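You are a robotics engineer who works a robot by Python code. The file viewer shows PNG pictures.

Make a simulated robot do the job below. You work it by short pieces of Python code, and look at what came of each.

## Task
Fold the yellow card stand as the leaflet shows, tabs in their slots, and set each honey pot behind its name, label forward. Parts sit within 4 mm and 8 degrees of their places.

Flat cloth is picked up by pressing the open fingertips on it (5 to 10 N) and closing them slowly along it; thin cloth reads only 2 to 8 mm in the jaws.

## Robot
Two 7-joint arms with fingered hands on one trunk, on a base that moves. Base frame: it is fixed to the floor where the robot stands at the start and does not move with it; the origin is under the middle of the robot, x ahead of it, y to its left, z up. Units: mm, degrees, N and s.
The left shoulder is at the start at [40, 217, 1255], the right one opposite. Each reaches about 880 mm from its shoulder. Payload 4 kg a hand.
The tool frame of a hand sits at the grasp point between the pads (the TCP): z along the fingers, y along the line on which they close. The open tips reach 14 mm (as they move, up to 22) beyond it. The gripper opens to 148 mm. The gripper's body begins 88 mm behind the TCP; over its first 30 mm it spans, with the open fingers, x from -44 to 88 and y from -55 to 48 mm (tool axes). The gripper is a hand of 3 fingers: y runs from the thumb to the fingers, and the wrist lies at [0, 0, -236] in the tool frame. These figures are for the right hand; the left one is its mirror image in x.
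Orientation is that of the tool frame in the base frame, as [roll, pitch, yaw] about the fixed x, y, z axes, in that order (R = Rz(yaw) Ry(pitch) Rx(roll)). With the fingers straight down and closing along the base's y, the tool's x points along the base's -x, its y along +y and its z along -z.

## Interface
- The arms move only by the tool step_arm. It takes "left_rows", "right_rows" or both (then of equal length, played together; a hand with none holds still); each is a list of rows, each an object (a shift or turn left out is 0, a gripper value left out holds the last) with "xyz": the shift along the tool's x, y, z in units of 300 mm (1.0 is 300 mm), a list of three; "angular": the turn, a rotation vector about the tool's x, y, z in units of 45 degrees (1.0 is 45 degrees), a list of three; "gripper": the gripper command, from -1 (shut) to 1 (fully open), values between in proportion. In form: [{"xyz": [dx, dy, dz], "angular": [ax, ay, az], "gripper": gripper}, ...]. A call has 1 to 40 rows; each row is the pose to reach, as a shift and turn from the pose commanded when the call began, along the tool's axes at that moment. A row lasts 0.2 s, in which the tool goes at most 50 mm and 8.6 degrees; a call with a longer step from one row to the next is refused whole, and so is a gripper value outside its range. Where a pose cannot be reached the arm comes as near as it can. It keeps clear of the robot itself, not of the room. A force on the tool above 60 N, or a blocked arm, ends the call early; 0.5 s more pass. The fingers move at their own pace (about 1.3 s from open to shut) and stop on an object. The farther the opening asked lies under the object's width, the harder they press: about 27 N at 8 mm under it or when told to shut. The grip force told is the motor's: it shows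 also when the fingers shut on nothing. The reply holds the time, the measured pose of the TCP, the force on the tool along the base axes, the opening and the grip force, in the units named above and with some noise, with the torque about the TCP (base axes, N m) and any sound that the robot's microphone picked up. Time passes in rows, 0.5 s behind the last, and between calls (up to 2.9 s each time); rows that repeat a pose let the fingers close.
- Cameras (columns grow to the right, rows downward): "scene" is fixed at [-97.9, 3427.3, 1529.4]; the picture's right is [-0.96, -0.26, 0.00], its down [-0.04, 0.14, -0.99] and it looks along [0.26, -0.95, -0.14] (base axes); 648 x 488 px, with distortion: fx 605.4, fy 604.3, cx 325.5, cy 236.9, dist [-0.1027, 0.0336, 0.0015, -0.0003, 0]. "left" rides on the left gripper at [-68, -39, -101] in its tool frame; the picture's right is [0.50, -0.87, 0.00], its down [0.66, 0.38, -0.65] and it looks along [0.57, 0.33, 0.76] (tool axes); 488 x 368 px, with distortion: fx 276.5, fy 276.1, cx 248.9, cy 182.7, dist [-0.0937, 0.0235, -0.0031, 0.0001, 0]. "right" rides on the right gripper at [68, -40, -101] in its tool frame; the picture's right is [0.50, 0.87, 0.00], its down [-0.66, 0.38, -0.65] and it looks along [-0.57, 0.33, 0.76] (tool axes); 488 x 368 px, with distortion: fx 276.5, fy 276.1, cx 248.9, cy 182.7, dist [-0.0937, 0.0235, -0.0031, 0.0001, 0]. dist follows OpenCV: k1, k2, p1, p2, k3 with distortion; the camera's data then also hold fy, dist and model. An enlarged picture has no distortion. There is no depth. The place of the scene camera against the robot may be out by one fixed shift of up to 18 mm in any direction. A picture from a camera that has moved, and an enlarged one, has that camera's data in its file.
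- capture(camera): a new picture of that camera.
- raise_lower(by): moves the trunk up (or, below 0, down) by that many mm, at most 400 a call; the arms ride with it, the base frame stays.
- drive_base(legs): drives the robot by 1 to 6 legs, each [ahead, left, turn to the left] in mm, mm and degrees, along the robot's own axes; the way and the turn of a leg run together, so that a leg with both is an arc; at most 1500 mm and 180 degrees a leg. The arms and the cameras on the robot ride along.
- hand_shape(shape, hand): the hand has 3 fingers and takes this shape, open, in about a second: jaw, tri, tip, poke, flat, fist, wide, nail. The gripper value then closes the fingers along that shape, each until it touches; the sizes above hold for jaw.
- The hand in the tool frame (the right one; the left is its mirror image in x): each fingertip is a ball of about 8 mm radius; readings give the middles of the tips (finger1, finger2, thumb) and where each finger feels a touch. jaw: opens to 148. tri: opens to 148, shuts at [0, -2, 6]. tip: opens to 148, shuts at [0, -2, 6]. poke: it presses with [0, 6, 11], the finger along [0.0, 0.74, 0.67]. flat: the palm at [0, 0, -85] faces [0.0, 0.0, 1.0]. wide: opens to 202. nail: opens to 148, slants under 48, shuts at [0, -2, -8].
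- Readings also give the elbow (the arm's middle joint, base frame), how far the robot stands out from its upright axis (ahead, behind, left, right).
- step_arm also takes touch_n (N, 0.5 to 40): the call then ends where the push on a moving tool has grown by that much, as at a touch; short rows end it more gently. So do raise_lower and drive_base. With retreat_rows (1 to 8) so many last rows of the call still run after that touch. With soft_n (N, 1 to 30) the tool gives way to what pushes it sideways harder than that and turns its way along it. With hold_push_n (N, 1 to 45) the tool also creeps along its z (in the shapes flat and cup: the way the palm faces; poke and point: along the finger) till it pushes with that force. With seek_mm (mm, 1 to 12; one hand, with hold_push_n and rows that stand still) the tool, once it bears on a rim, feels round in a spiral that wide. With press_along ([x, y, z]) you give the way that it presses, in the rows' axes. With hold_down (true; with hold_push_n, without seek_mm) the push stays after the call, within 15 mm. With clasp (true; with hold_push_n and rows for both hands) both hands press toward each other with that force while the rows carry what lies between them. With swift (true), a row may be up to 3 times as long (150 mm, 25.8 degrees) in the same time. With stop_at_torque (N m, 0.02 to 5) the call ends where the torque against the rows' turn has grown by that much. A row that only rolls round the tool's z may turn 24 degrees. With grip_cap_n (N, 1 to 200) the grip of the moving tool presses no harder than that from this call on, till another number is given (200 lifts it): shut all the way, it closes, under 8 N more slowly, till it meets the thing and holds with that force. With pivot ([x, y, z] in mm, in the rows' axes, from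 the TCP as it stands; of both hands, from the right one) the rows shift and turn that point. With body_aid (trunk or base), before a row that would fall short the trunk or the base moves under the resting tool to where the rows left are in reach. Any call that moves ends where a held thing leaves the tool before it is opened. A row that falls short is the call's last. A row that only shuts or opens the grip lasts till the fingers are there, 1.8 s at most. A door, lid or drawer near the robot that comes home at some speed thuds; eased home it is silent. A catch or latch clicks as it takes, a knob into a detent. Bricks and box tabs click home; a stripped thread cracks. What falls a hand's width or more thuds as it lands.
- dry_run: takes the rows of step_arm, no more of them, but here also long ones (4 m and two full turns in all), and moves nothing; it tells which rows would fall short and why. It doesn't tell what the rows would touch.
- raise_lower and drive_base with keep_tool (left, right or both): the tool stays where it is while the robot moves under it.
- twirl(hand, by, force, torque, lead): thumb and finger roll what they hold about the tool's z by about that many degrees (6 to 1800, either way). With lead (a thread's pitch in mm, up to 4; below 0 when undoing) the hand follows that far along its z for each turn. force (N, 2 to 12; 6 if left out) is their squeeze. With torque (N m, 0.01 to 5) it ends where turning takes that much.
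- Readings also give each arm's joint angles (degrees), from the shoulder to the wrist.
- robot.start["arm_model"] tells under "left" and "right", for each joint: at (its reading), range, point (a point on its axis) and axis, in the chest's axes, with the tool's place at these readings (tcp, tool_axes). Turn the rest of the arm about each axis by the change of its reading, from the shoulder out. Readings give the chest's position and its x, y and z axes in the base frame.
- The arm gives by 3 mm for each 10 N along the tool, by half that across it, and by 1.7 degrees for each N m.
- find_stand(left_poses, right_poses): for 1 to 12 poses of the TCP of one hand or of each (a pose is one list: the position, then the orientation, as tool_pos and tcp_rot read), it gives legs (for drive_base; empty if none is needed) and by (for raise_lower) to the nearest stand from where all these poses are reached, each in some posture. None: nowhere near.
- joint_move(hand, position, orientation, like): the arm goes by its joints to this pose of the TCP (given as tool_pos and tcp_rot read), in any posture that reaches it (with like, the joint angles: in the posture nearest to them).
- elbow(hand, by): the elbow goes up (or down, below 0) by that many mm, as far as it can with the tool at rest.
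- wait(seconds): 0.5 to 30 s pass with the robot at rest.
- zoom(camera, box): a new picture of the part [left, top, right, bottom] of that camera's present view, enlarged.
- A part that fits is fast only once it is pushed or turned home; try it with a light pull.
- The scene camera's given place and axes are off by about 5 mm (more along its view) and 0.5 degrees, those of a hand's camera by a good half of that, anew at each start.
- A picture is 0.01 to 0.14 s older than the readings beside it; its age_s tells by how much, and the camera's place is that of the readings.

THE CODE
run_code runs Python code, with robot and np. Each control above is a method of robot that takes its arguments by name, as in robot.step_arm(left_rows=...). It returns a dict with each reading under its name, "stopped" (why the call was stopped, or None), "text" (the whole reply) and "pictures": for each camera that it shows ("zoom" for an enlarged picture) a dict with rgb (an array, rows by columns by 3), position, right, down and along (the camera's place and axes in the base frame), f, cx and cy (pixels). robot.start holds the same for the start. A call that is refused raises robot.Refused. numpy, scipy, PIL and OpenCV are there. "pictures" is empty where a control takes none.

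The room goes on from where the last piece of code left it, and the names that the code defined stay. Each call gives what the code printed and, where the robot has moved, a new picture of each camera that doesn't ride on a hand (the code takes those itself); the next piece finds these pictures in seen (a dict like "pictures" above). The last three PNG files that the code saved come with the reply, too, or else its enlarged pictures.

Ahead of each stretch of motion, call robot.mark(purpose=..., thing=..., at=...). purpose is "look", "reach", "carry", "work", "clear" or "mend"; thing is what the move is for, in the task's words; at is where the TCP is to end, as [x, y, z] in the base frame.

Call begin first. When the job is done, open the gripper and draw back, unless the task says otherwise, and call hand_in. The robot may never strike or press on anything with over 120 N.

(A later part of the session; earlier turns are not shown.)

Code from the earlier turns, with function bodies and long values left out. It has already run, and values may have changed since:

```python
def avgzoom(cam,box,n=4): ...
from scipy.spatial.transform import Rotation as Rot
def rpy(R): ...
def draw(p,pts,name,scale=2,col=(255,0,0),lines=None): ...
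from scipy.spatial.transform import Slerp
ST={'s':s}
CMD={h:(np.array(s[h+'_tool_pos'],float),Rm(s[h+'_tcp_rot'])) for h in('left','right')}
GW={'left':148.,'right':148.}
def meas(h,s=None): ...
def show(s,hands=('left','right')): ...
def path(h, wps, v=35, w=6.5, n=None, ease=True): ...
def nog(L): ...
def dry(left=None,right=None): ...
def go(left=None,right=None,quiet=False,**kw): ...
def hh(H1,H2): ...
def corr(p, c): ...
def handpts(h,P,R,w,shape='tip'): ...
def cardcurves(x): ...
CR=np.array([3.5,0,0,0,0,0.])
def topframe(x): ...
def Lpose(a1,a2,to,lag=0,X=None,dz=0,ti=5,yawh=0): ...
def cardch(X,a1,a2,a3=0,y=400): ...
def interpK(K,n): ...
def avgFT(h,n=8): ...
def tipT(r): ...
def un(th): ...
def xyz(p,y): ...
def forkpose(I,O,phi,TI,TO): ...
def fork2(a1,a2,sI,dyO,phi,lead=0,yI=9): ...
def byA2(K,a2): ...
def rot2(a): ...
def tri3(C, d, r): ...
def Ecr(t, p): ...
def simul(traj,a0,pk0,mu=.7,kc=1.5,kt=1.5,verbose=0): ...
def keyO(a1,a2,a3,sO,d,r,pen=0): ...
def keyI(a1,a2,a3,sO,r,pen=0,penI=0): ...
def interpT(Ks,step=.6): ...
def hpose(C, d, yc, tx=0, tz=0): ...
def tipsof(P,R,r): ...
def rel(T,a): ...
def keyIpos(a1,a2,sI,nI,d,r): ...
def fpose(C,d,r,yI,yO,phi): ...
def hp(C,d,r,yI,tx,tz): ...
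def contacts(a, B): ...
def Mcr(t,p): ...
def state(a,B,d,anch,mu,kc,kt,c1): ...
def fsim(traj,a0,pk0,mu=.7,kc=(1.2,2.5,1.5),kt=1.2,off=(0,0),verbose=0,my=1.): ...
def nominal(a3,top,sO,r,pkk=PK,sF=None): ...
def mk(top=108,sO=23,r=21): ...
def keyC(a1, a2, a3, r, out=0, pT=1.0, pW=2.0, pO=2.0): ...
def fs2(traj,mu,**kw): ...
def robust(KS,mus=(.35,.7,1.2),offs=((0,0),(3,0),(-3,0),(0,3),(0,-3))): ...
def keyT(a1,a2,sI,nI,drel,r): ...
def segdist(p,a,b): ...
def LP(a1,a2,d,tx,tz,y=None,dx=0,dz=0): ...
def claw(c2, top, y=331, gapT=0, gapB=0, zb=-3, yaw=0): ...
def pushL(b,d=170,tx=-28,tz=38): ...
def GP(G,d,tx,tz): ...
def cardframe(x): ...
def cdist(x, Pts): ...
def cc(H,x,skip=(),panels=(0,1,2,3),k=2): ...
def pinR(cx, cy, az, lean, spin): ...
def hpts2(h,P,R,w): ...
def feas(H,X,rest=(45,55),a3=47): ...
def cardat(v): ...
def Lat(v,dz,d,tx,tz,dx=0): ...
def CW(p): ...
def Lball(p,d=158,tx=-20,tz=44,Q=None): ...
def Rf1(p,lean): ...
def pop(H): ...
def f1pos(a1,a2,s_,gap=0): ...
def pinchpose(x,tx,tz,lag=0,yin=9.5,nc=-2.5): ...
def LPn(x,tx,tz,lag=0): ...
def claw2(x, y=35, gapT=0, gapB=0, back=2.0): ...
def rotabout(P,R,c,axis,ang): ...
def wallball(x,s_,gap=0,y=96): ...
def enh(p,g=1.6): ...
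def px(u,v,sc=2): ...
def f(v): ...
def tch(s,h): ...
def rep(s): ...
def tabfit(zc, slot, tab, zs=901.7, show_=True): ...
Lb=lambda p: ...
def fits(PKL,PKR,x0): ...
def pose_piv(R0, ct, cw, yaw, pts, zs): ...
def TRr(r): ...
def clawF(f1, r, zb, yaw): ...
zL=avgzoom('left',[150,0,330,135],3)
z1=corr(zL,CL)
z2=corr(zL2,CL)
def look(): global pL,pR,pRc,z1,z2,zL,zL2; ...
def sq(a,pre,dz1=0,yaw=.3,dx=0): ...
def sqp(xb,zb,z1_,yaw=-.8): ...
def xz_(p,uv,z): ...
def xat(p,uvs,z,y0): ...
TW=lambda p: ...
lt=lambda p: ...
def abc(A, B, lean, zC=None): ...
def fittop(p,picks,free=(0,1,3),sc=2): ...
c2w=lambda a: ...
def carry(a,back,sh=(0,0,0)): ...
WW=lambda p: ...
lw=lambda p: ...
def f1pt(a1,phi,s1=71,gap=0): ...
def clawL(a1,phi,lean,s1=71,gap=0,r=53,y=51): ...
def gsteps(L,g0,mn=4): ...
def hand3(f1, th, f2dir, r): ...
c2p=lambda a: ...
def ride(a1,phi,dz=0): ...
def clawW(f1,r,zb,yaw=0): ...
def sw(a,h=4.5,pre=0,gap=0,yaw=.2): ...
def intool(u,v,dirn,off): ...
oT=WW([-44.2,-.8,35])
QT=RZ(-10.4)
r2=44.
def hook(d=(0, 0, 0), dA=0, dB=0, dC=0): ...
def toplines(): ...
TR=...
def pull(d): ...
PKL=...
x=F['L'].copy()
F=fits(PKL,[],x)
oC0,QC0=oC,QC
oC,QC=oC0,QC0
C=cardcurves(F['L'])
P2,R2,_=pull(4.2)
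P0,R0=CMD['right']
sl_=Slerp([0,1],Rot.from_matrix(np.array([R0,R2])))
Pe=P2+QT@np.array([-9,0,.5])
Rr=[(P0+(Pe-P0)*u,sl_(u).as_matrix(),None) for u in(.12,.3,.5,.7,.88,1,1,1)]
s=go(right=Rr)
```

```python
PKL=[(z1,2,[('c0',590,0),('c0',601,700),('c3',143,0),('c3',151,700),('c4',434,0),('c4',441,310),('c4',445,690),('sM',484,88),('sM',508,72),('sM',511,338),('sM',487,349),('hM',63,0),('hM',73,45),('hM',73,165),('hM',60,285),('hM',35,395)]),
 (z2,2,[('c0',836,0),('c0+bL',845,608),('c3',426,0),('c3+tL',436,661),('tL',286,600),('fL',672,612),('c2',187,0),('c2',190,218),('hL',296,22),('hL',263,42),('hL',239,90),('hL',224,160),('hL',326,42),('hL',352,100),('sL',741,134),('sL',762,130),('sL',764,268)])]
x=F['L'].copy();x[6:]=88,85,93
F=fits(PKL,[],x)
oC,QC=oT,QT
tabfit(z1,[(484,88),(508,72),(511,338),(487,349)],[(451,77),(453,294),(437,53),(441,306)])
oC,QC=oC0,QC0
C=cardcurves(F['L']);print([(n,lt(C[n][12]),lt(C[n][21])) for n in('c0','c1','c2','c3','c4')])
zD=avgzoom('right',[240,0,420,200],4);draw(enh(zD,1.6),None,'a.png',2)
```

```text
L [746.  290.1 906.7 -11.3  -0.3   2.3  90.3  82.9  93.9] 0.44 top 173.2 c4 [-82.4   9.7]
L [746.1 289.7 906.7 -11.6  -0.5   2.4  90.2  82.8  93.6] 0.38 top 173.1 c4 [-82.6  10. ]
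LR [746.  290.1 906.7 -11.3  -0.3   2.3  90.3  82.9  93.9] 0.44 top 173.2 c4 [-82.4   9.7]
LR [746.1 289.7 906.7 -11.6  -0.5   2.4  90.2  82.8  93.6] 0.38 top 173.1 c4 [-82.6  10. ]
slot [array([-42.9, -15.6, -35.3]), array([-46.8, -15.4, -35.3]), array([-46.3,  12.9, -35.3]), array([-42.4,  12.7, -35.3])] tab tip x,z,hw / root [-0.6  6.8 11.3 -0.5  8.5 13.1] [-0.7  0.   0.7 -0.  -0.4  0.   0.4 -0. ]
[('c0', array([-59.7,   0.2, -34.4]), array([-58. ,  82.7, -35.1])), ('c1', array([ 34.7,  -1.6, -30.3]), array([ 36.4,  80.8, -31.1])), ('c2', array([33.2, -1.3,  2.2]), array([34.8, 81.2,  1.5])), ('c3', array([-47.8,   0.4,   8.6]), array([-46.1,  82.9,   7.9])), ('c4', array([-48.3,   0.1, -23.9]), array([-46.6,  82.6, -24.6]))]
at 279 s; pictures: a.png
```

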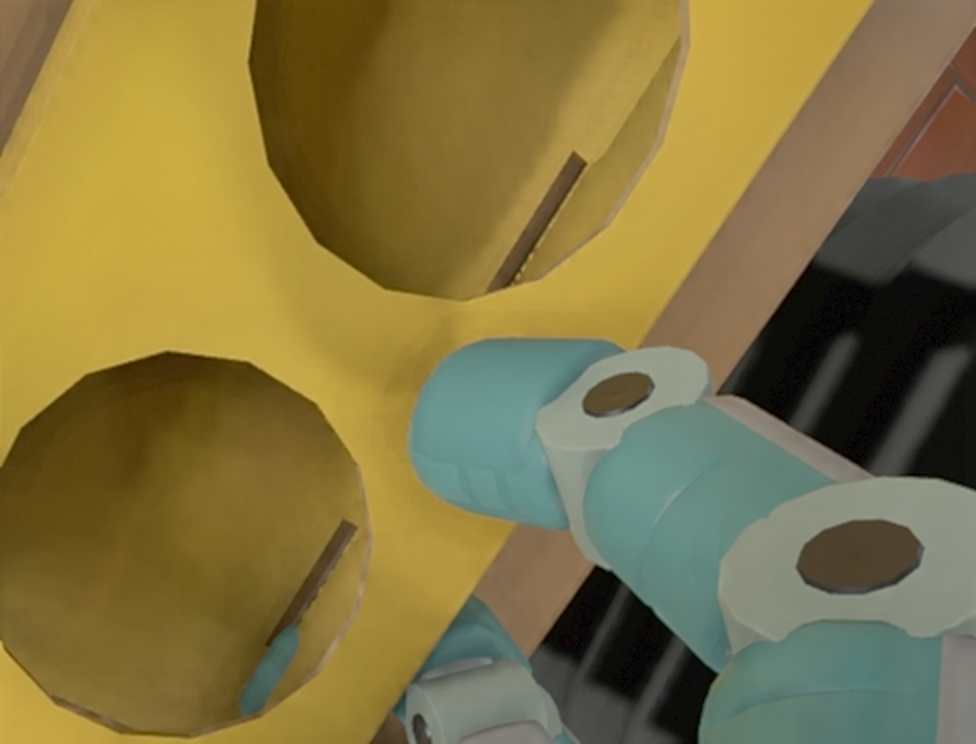

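```python
P0,R0=CMD['right'];cT=P0+R0@np.array([-2,-40,10.])
Rr=[rotabout(P0,R0,cT,QT[:,1],-a)+(None,) for a in(1,2.8,4.6,6.2,7.6,8.8,10,11,12,12.6,12.6,12.6)]
print([lt(Rr[-1][0]+Rr[-1][1]@t) for t in TR],hh(handpts('left',*meas('left'),8),handpts('right',*Rr[-1][:2],72)))
t=dry(right=Rr)
if 'every row' in t:
    robot.mark(purpose='work',thing='tabs of the card stand',at=[float(a) for a in Rr[-1][0]])
    s=go(right=Rr);show(s,['left']);rep(s)
```

```text
[array([-29.3,  35.1,   6.9]), array([-26.4, 106.6, -19.5]), array([37.4, 71.9,  3.7])] (9.7, 'fA1', 'fB1')
every row is in reach
right fingertips at the last pose, as now bent (base frame): [[690.0, 338.0, 944.0], [705.0, 408.0, 918.0], [763.0, 362.0, 942.0]]
t 282.1 stopped: None
  right pos [717.7, 372.7, 942.7] rot [-170.7, -20.1, -102.7] F [1.0, 0.8, 3.1] M [-0.05, 0.04, -0.02] w 71.8 gf 0.0
    tips [[37.9, 22.2, 6.2], [-38.2, 21.6, 6.2], [0.1, -44.2, 6.4]] q [108.7, -8.2, -116.4, 83.3, -106.3, 103.7, 62.7]
  > left_mean force: [-1.6, -1.45, 8.35]
  > left_touch: [-, [17.4, 5.5, 10.5], -]
  > right_mean force: [0.24, 0.32, 3.37]
  > right_touch: [[35.6, 26.2, 15.2], -, [-2.8, -44.1, 13.0]]
  > right joints allow a turn about the tool's z of: [140.0, -230.0]
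  > heard: click, click, click
t 282.1 stopped: None
  left pos [664.1, 383.4, 920.2] rot [142.2, 48.2, 72.4] F [-0.1, -0.9, 8.6] M [0.09, -0.11, 0.01] w 8.0 gf 0.1
    tips [[-9.7, 5.3, 6.1], [10.6, 6.4, 6.3], [0.4, -13.1, 6.1]] q [38.5, 46.3, -54.0, 136.8, -147.8, 61.4, -120.3]
  > left_mean force: [-1.6, -1.45, 8.35]
  > left_touch: [-, [17.4, 5.5, 10.5], -]
  > right_mean force: [0.24, 0.32, 3.37]
  > right_touch: [[35.6, 26.2, 15.2], -, [-2.8, -44.1, 13.0]]
  > right joints allow a turn about the tool's z of: [140.0, -230.0]
  > heard: click, click, click
left [array([-56. ,  67.1, -10.6]), array([-53.3,  80.8, -25.4]), array([-70.7,  67.3, -25.7])] touch [None, array([-51.2,  82.2, -33.1]), None]
  cmd-meas [ 0.7 -1.4 -5.4] [ 0.1 -0.4 -0.1]
right [array([-30.7,  36.8,   9.6]), array([-27.3, 108.2, -16.5]), array([36.3, 73.2,  6.5])] touch [array([-33.2,  35.8,  -0.1]), None, array([37.4, 73.7, -0.6])]
  cmd-meas [ 1.  -1.8 -3.1] [ 0.   0.2 -0. ]
at 282 s; pictures: scene
```

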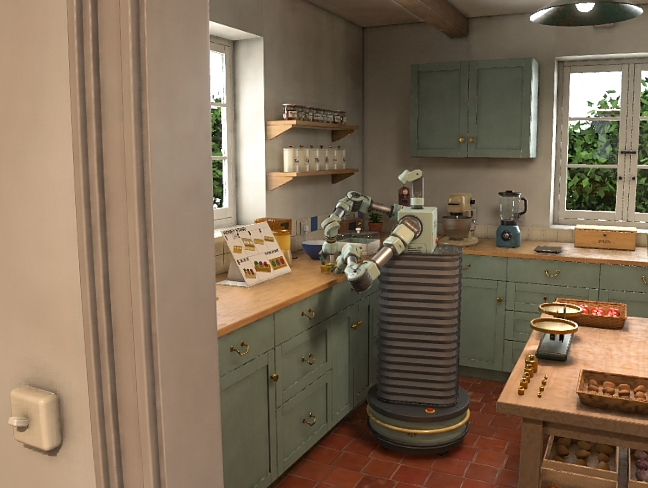

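```python
look()
```

```text
at 282 s; pictures: b.png, r.png, a.png
```

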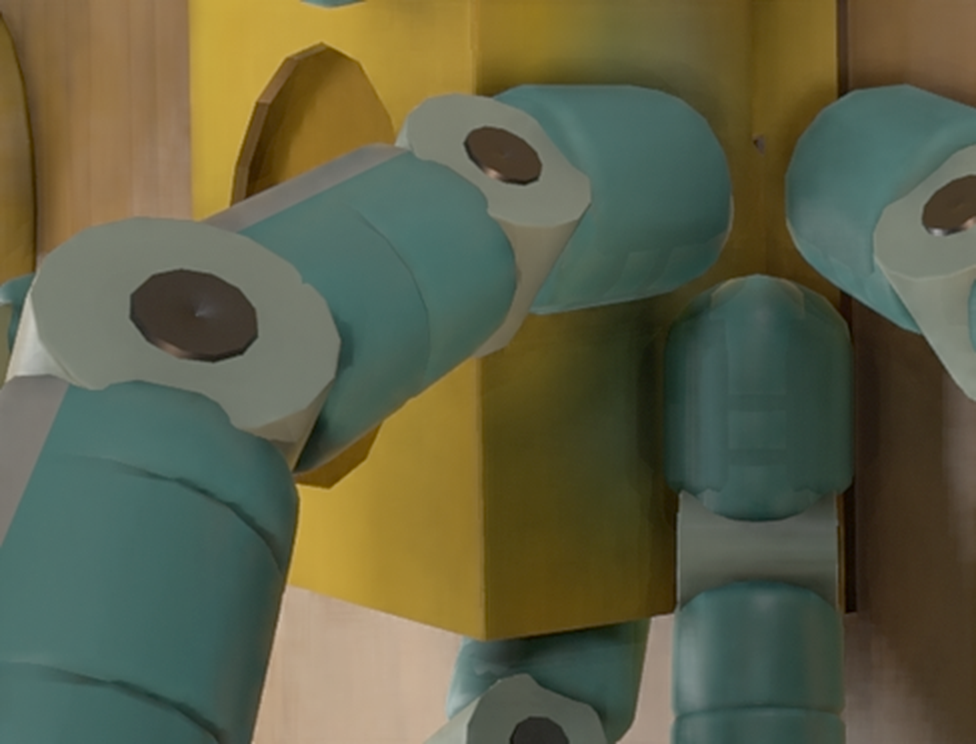

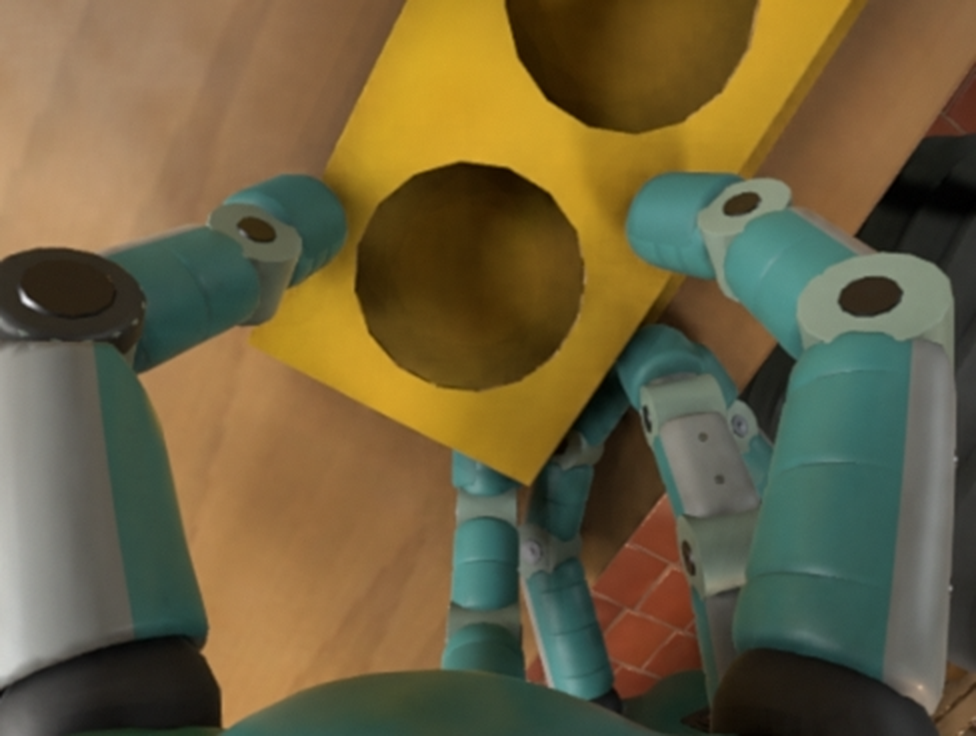

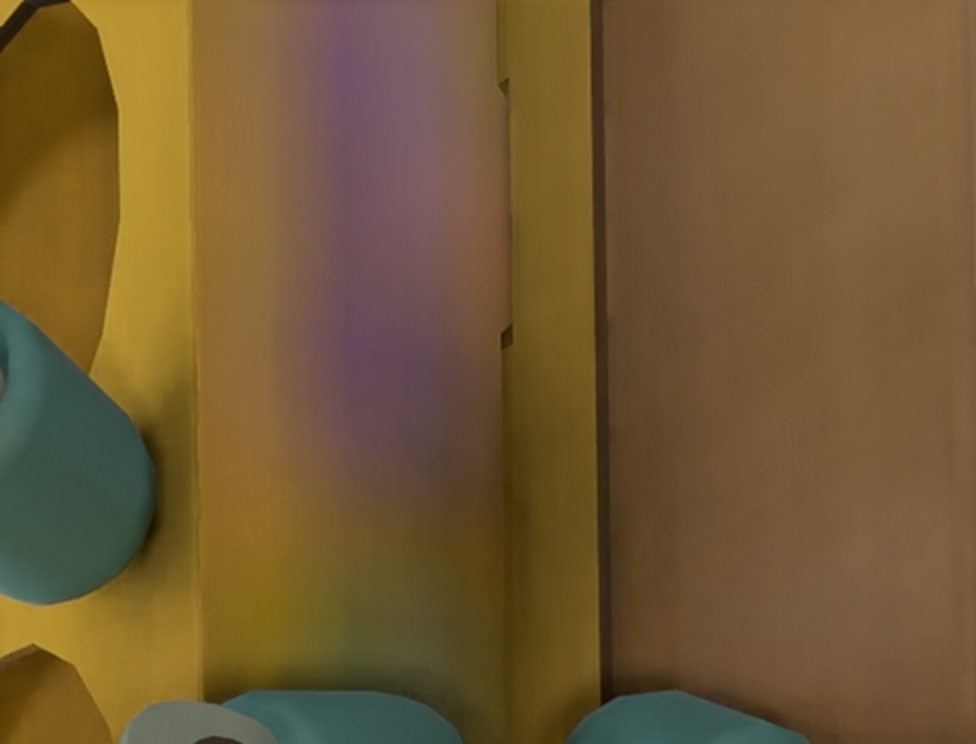

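```python
PKL=[(z1,2,[('c0',590,0),('c0',601,700),('c3',192,0),('c3',202,700),('c4',497,0),('c4',502,340),('c4',505,690),('sM',509,77),('sM',513,343),('sM',502,348),('hM',70,2),('hM',98,28),('hM',118,108),('hM',120,215),('hM',104,330)]),
 (z2,2,[('c0',836,0),('c0+bL',846,612),('c3',475,0),('c3+tL',486,640),('tL',289,586),('fL',672,614),('c2',189,0),('c2',192,218),('hL',323,42),('hL',289,57),('hL',258,100),('hL',236,172),('hL',356,60),('hL',386,112),('hL',330,488),('hL',364,460),('sL',764,135)])]
x=F['L'].copy();x[6:]=85,94,85
F=fits(PKL,[],x)
C=cardcurves(F['L']);print([(n,lt(C[n][12]),lt(C[n][21])) for n in('c0','c1','c2','c3','c4')])
zA=avgzoom('right',[330,0,450,100],4);zAc=corr(zA,CR);draw(enh(zA,1.2),None,'a.png',2);print(lt(zAc['position']))
```

```text
L [746.2 289.9 906.7 -11.6  -0.5   2.4  80.6  98.1  77.8] 0.98 top 178.7 c4 [-83.4   2.4]
L [746.2 289.9 904.8 -11.5  -0.4   1.2  81.2  97.5  78.3] 0.35 top 178.7 c4 [-83.5   2.5]
LR [746.2 289.9 906.7 -11.6  -0.5   2.4  80.6  98.1  77.8] 0.98 top 178.7 c4 [-83.4   2.4]
LR [746.2 289.9 904.8 -11.5  -0.4   1.2  81.2  97.5  78.3] 0.35 top 178.7 c4 [-83.5   2.5]
[('c0', array([-59.8,   0.3, -34.2]), array([-58.2,  82.8, -34.8])), ('c1', array([ 34.7,  -1.4, -32.2]), array([ 36.2,  81.1, -32.8])), ('c2', array([39. , -1.3,  0.1]), array([40.6, 81.2, -0.5])), ('c3', array([-42.2,   0.3,   0.3]), array([-40.6,  82.8,  -0.3])), ('c4', array([-48.8,   0.2, -31.5]), array([-47.3,  82.6, -32.1]))]
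[  9.2  43.7 128.4]
at 282 s; pictures: a.png
```

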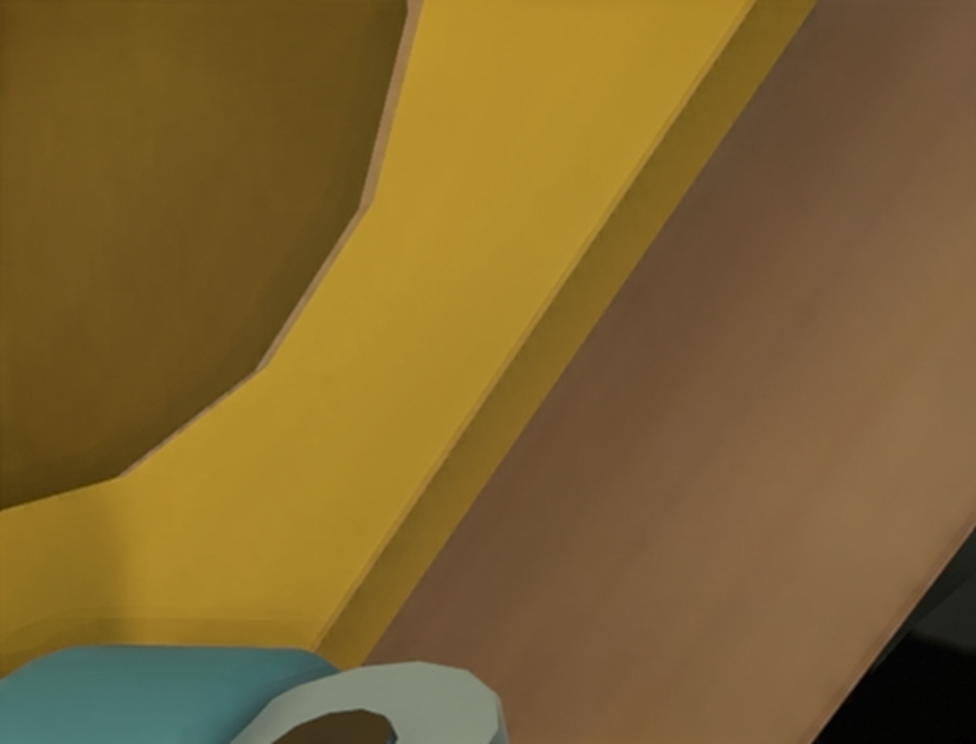

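```python
P0,R0=CMD['right']
Rr=[(P0+QT@np.array([dx,0,dz]),R0,None) for dx,dz in((.3,-.8),(1.3,-1.4),(2.5,-1.6),(3.5,-1.8),(3.5,-1.8),(3.5,-1.8))]
robot.mark(purpose='work',thing='top of the card stand',at=[float(a) for a in Rr[-1][0]])
zOld=zL
s=go(right=Rr);show(s,['left']);rep(s)
zL=avgzoom('left',[150,0,330,135],3);draw(enh(zL,1.3),None,'a.png',2)
```

```text
t 283.6 stopped: None
  right pos [719.3, 372.2, 941.9] rot [-170.8, -20.5, -102.8] F [-2.5, 0.9, 7.3] M [-0.25, 0.19, -0.09] w 72.8 gf 0.1
    tips [[39.0, 23.5, 5.5], [-38.2, 21.6, 6.2], [0.1, -44.2, 6.4]] q [108.6, -8.5, -116.7, 82.2, -106.0, 104.0, 61.9]
  > left_mean force: [-1.15, -0.14, 7.97]
  > left_touch: [-, [17.3, 5.8, 11.9], -]
  > right_mean force: [-2.01, 0.84, 7.18]
  > right_touch: [[36.6, 27.1, 15.2], -, [-1.9, -42.5, 11.6]]
  > right joints allow a turn about the tool's z of: [140.0, -230.0]
t 283.6 stopped: None
  left pos [664.3, 383.8, 920.1] rot [142.1, 48.3, 72.2] F [-1.1, -0.3, 8.0] M [0.04, -0.06, 0.04] w 7.6 gf 0.0
    tips [[-9.7, 5.3, 6.1], [10.5, 6.3, 6.6], [0.4, -13.1, 6.1]] q [38.4, 46.3, -53.9, 136.7, -147.6, 61.2, -120.4]
  > left_mean force: [-1.15, -0.14, 7.97]
  > left_touch: [-, [17.3, 5.8, 11.9], -]
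  > right_mean force: [-2.01, 0.84, 7.18]
  > right_touch: [[36.6, 27.1, 15.2], -, [-1.9, -42.5, 11.6]]
  > right joints allow a turn about the tool's z of: [140.0, -230.0]
left [array([-55.9,  67.5, -10.7]), array([-53.1,  80.9, -25.6]), array([-70.5,  67.7, -25.8])] touch [None, array([-50.1,  81.7, -33.7]), None]
  cmd-meas [ 0.5 -1.8 -5.3] [ 0.1 -0.2 -0.2]
right [array([-30.6,  35.9,  10. ]), array([-25.6, 107.9, -17.4]), array([38. , 72.9,  5.6])] touch [array([-32.6,  34.7,  -0.4]), None, array([37.2, 72.9, -0.1])]
  cmd-meas [ 2.8 -1.9 -4.1] [ 0.1 -0.2 -0. ]
at 284 s; pictures: scene, a.png
```

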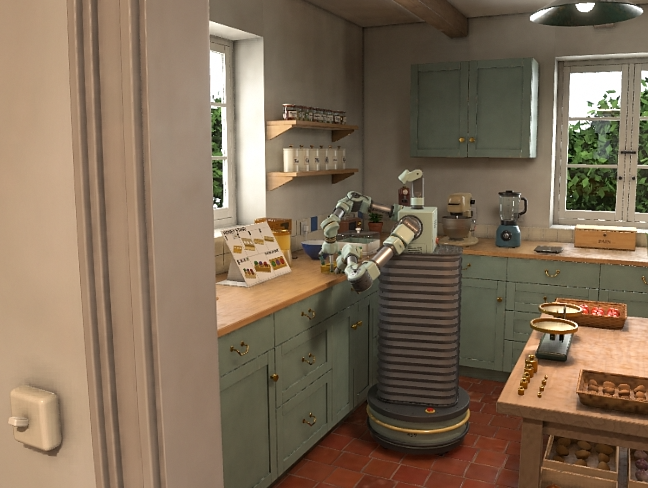

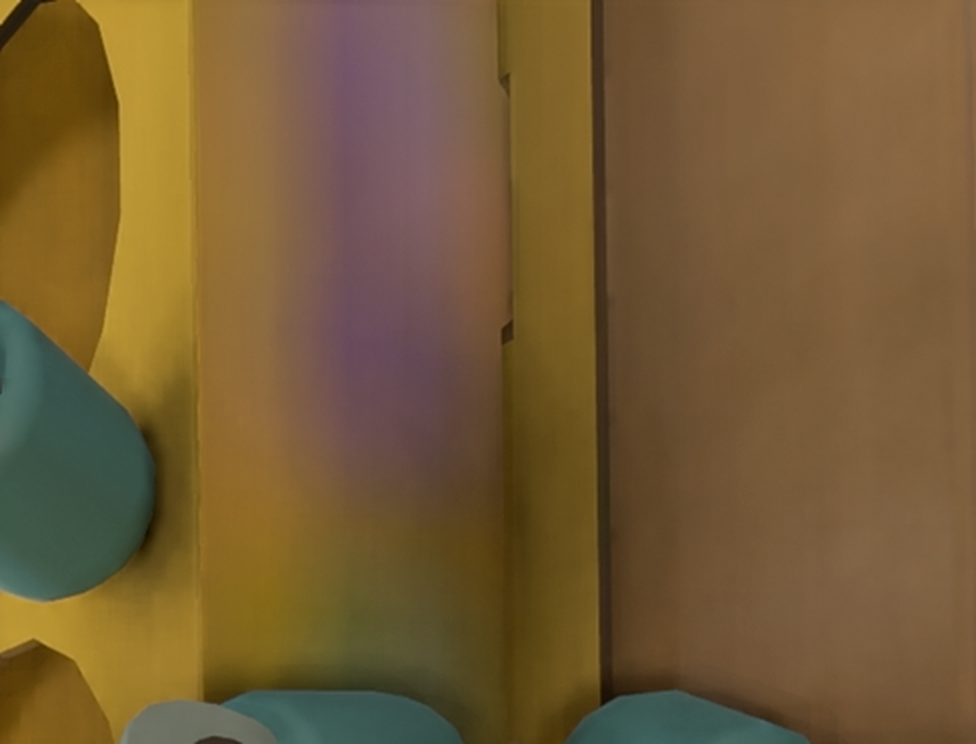

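```python
import inspect
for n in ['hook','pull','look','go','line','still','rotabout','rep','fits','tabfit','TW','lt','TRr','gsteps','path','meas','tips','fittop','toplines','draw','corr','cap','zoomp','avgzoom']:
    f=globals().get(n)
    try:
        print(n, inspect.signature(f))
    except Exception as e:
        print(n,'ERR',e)
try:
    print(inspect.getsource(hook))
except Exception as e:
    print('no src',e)
print(CMD, GW)
look()
```

```text
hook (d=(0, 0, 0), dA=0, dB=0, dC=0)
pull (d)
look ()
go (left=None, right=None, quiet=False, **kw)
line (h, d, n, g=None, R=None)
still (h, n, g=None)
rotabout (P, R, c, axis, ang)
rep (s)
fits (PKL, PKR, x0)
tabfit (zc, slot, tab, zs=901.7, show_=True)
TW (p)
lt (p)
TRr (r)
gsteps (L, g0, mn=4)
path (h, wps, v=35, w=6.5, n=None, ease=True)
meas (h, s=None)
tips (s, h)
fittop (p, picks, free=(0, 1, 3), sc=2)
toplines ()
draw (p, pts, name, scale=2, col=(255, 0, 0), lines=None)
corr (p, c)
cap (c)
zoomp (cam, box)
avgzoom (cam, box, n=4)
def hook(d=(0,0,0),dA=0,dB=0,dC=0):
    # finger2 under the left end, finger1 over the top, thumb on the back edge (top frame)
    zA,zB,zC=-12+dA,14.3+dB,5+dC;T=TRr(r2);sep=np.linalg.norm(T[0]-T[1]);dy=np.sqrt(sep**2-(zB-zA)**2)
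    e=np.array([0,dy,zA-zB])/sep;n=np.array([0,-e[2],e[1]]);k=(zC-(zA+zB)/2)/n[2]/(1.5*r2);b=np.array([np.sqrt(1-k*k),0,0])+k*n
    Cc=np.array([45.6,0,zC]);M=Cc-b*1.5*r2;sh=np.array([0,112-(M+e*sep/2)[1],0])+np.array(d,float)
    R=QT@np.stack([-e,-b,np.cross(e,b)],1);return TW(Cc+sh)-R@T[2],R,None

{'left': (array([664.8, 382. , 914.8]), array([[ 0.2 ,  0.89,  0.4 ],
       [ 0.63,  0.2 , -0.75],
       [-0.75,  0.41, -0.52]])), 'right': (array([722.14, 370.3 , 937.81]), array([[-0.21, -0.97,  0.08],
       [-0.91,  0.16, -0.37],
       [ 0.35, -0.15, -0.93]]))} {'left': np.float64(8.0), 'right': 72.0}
at 284 s; pictures: b.png, r.png, a.png
```

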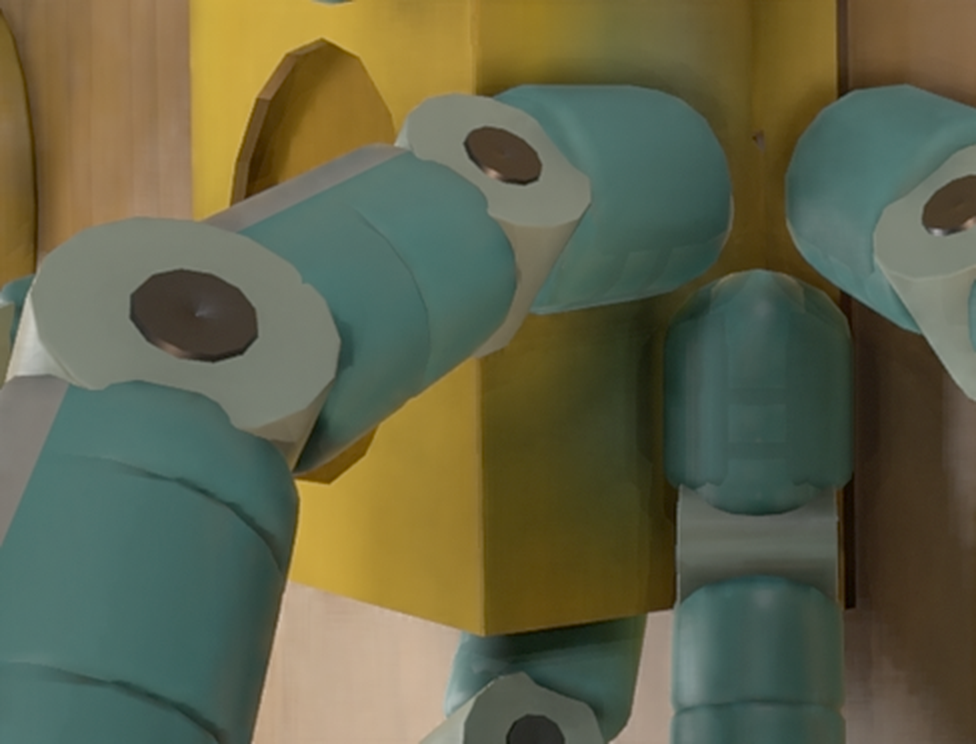

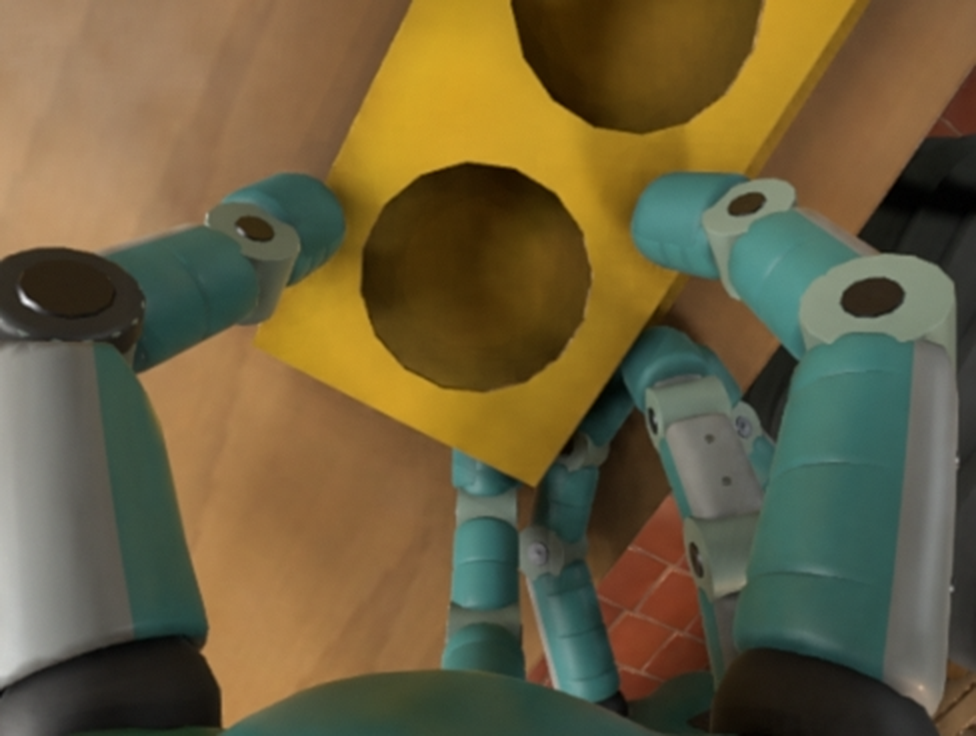

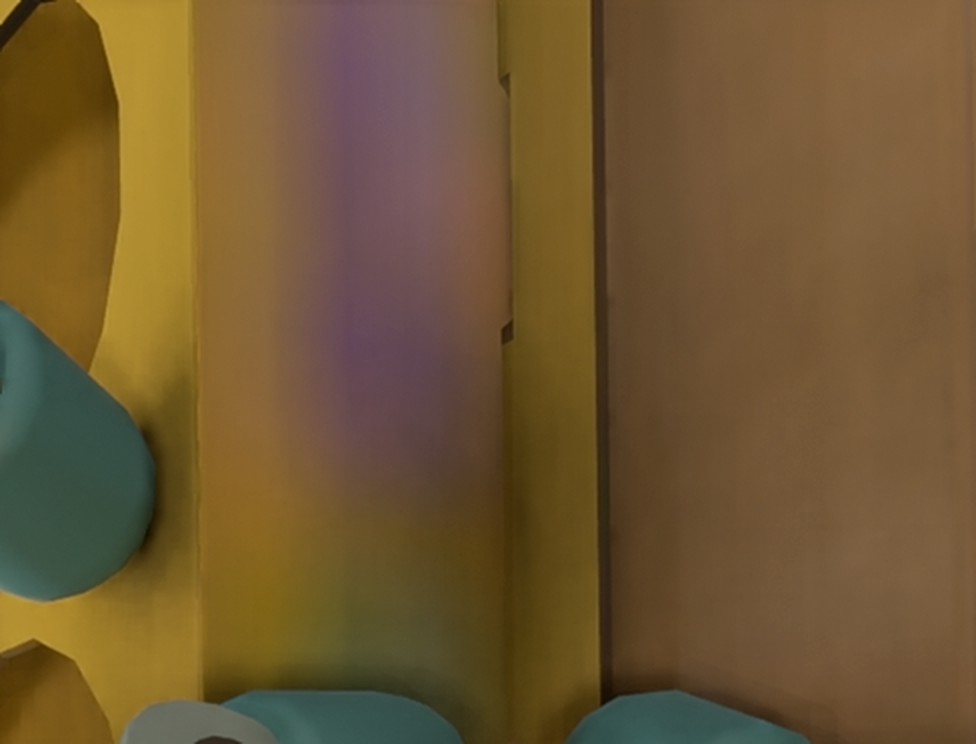

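```python
def ctips(P,R): return [lt(P+R@t) for t in TRr(r2)]
print('cmd tips',ctips(*CMD['right']))
s=ST['s'];rep(s)
print(s['right_fingertips'],TRr(r2).round(1))
W1=hook((-2,-4,0),-3,1.5,3.5);W2=hook((5.5,-4,0),-1,1,1);W3=hook((5,-4,0),0,0,-5.5)
for w in(W1,W2,W3): print(ctips(*w[:2]),rpy(w[1]))
Lr=nog(path('right',[W1,W2,W3],v=4,w=2.5));print(len(Lr));dry(right=Lr)
```

```text
cmd tips [array([-25.8,  35.1,   5.1]), array([-22.9, 106.6, -21.3]), array([40.9, 71.9,  1.9])]
left [array([-55.9,  67.5, -10.7]), array([-53.1,  80.9, -25.6]), array([-70.5,  67.7, -25.8])] touch [None, array([-50.1,  81.7, -33.7]), None]
  cmd-meas [ 0.5 -1.8 -5.3] [ 0.1 -0.2 -0.2]
right [array([-30.6,  35.9,  10. ]), array([-25.6, 107.9, -17.4]), array([38. , 72.9,  5.6])] touch [array([-32.6,  34.7,  -0.4]), None, array([37.2, 72.9, -0.1])]
  cmd-meas [ 2.8 -1.9 -4.1] [ 0.1 -0.2 -0. ]
[[39.0, 23.5, 5.5], [-38.2, 21.6, 6.2], [0.1, -44.2, 6.4]] [[ 38.1  22.    6. ]
 [-38.1  22.    6. ]
 [  0.  -44.    6. ]]
[array([-21.8,  38.3,  15.8]), array([-21.8, 108. , -15. ]), array([43.6, 76.7,  8.5])] [-172.29  -23.84 -100.4 ]
[array([-14.7,  37.2,  15.3]), array([-14.7, 108. , -13. ]), array([51.1, 74.6,  6. ])] [-175.46  -21.8  -100.4 ]
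[array([-15.4,  36.5,  14.3]), array([-15.4, 108. , -12. ]), array([50.6, 71.6, -0.5])] [ 178.47  -20.19 -100.4 ]
9
every row is in reach
right fingertips at the last pose, as now bent (base frame): [[703.0, 336.0, 952.0], [717.0, 407.0, 926.0], [775.0, 360.0, 937.0]]
at 284 s; pictures: scene
```

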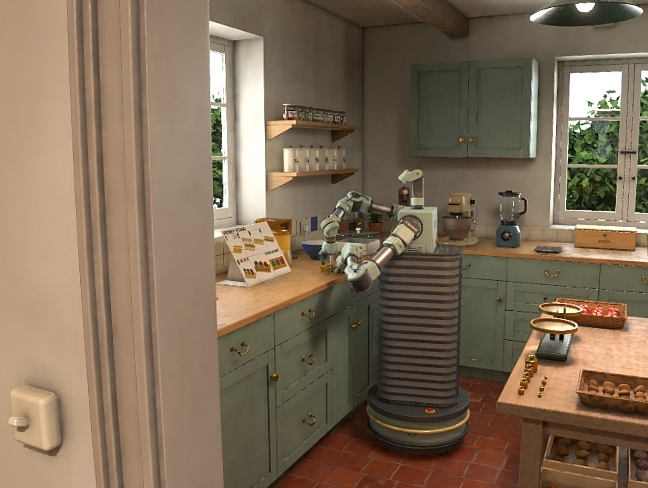

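```python
robot.mark(purpose='mend',thing='card stand (walls lean, set them square)',at=[float(a) for a in W3[0]])
s=go(right=Lr+[Lr[-1]]*2);rep(s);look()
```

```text
t 285.9 stopped: None
  right pos [732.9, 369.6, 944.4] rot [178.5, -20.1, -100.5] F [-0.5, 0.5, 0.2] M [-0.01, 0.02, 0.0] w 71.8 gf 0.1
    tips [[37.3, 22.4, 6.8], [-38.2, 21.6, 6.2], [0.1, -44.2, 6.4]] q [106.5, -8.3, -117.2, 70.9, -99.5, 108.0, 47.1]
  > left_mean force: [-1.56, -0.46, 7.87]
  > left_touch: [-, [17.6, 5.7, 10.9], -]
  > right_mean force: [0.27, -0.15, 0.06]
  > right_touch: [-, [-34.2, 24.1, -0.6], -]
  > right joints allow a turn about the tool's z of: [130.0, -210.0]
left [array([-55.7,  67.3, -10.8]), array([-53. ,  80.6, -25.7]), array([-70.4,  67.4, -25.8])] touch [None, array([-50.6,  82.2, -33.5]), None]
  cmd-meas [ 0.4 -1.5 -5.2] [ 0.1 -0.3 -0.1]
right [array([-15.4,  37.4,  14.4]), array([-14.5, 108.5, -11. ]), array([51.2, 71.8,  0.3])] touch [None, array([-16.7, 107.1,  -3.2]), None]
  cmd-meas [-0.5 -0.3 -1.2] [ 0.   0.1 -0.1]
at 286 s; pictures: scene, b.png, r.png, a.png
```

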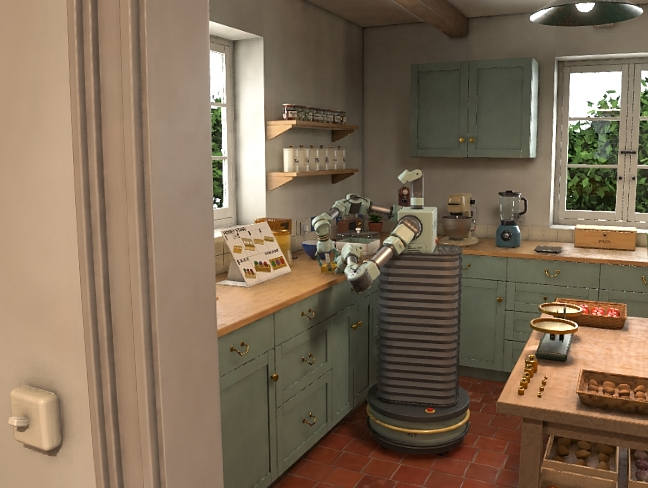

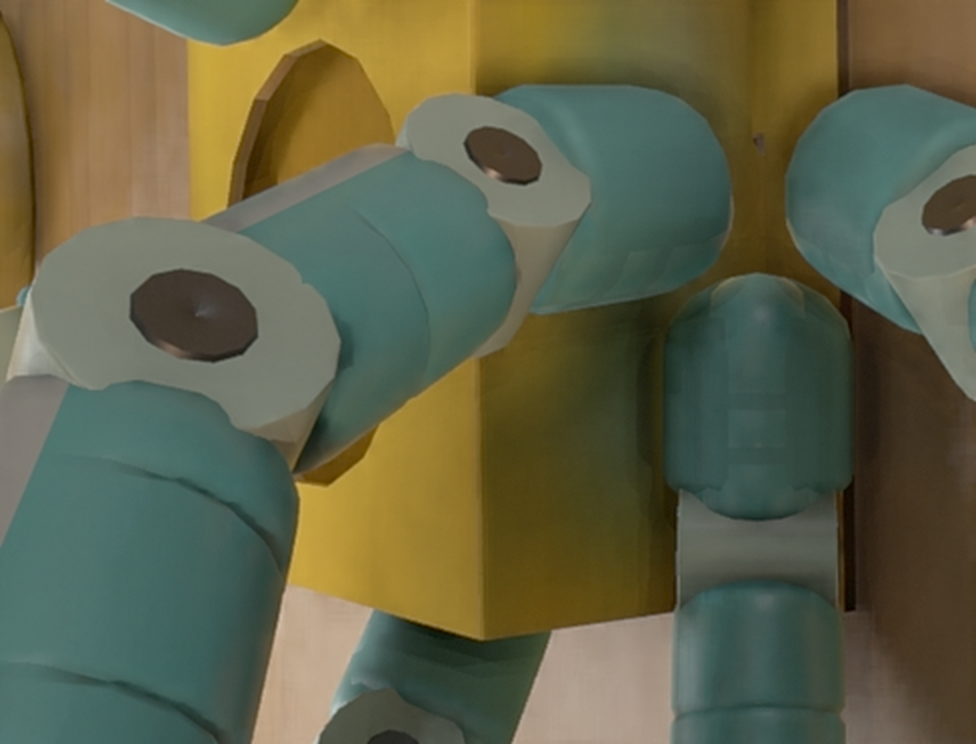

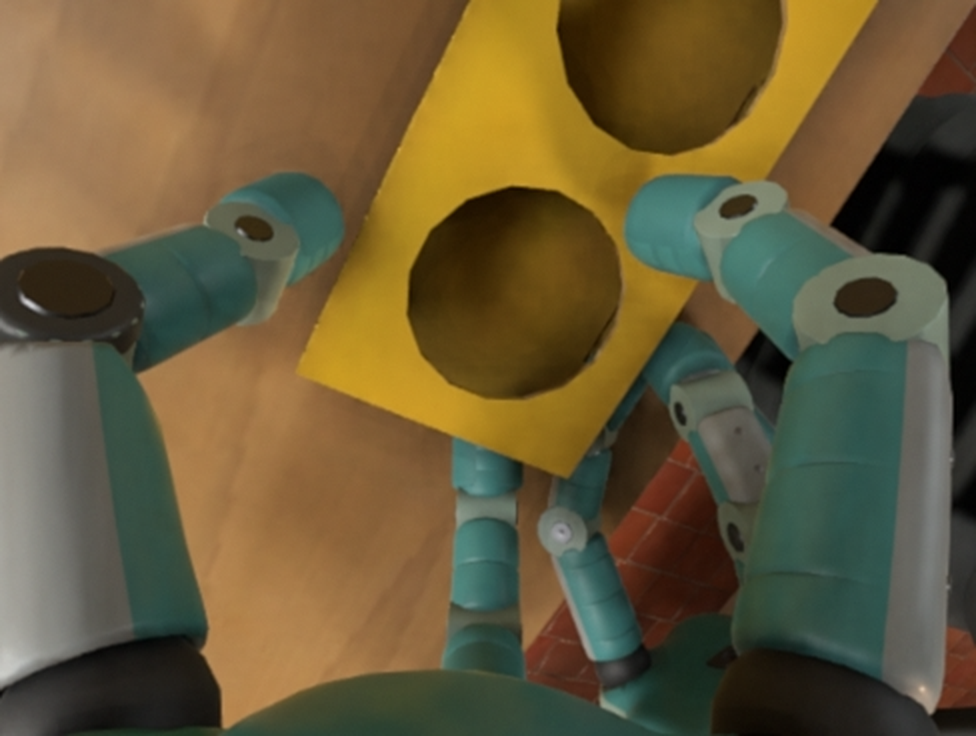

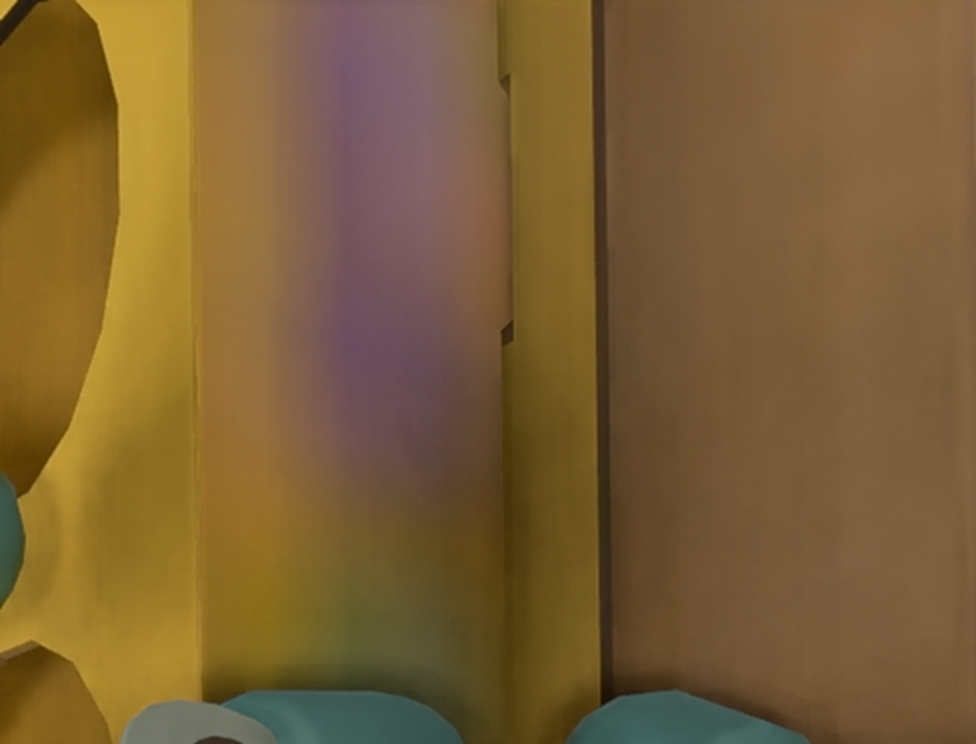

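```python
W4=hook((2.5,-4.7,0),0,0,-5.7);W5=hook((1.5,-5,0),3.5,3.5,-6)
for w in(W4,W5): print(ctips(*w[:2]))
Lr=nog(path('right',[W4,W5],v=1.3,w=1.2));print(len(Lr))
s=go(right=Lr+[Lr[-1]]*2);rep(s);look()
```

```text
[array([-17.9,  35.8,  14.3]), array([-17.9, 107.3, -12. ]), array([48.1, 70.9, -0.7])]
[array([-18.6,  35.5,  17.8]), array([-18.6, 107. ,  -8.5]), array([47.1, 69.2, -1. ])]
7
t 287.8 stopped: None
  right pos [729.6, 368.7, 946.6] rot [175.1, -20.0, -100.3] F [1.2, 0.7, -1.6] M [-0.09, -0.05, 0.0] w 72.6 gf 0.0
    tips [[37.3, 22.4, 6.8], [-38.9, 22.4, 6.2], [0.1, -44.2, 6.4]] q [106.0, -8.2, -117.2, 68.6, -97.6, 109.9, 44.1]
  > left_mean force: [-1.56, -0.6, 8.23]
  > left_touch: [-, [16.2, 7.5, 10.2], -]
  > right_mean force: [0.74, 0.33, -2.19]
  > right_touch: [-, [-35.1, 23.4, 0.3], [0.4, -37.1, 5.7]]
  > right joints allow a turn about the tool's z of: [130.0, -210.0]
left [array([-55.8,  67.4, -10.7]), array([-53. ,  80.7, -25.6]), array([-70.4,  67.5, -25.7])] touch [None, array([-49.5,  82.5, -31.3]), None]
  cmd-meas [ 0.4 -1.6 -5.3] [ 0.1 -0.3 -0.1]
right [array([-18.7,  36.3,  17.8]), array([-18.8, 108.1,  -7.7]), array([47.6, 69.6,  0.1])] touch [None, array([-19.3, 106.6,  -0.8]), array([40.7, 69.7,  1.4])]
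  cmd-meas [-0.4 -0.4 -1.2] [-0.4  0.2  0.1]
at 288 s; pictures: scene, b.png, r.png, a.png
```

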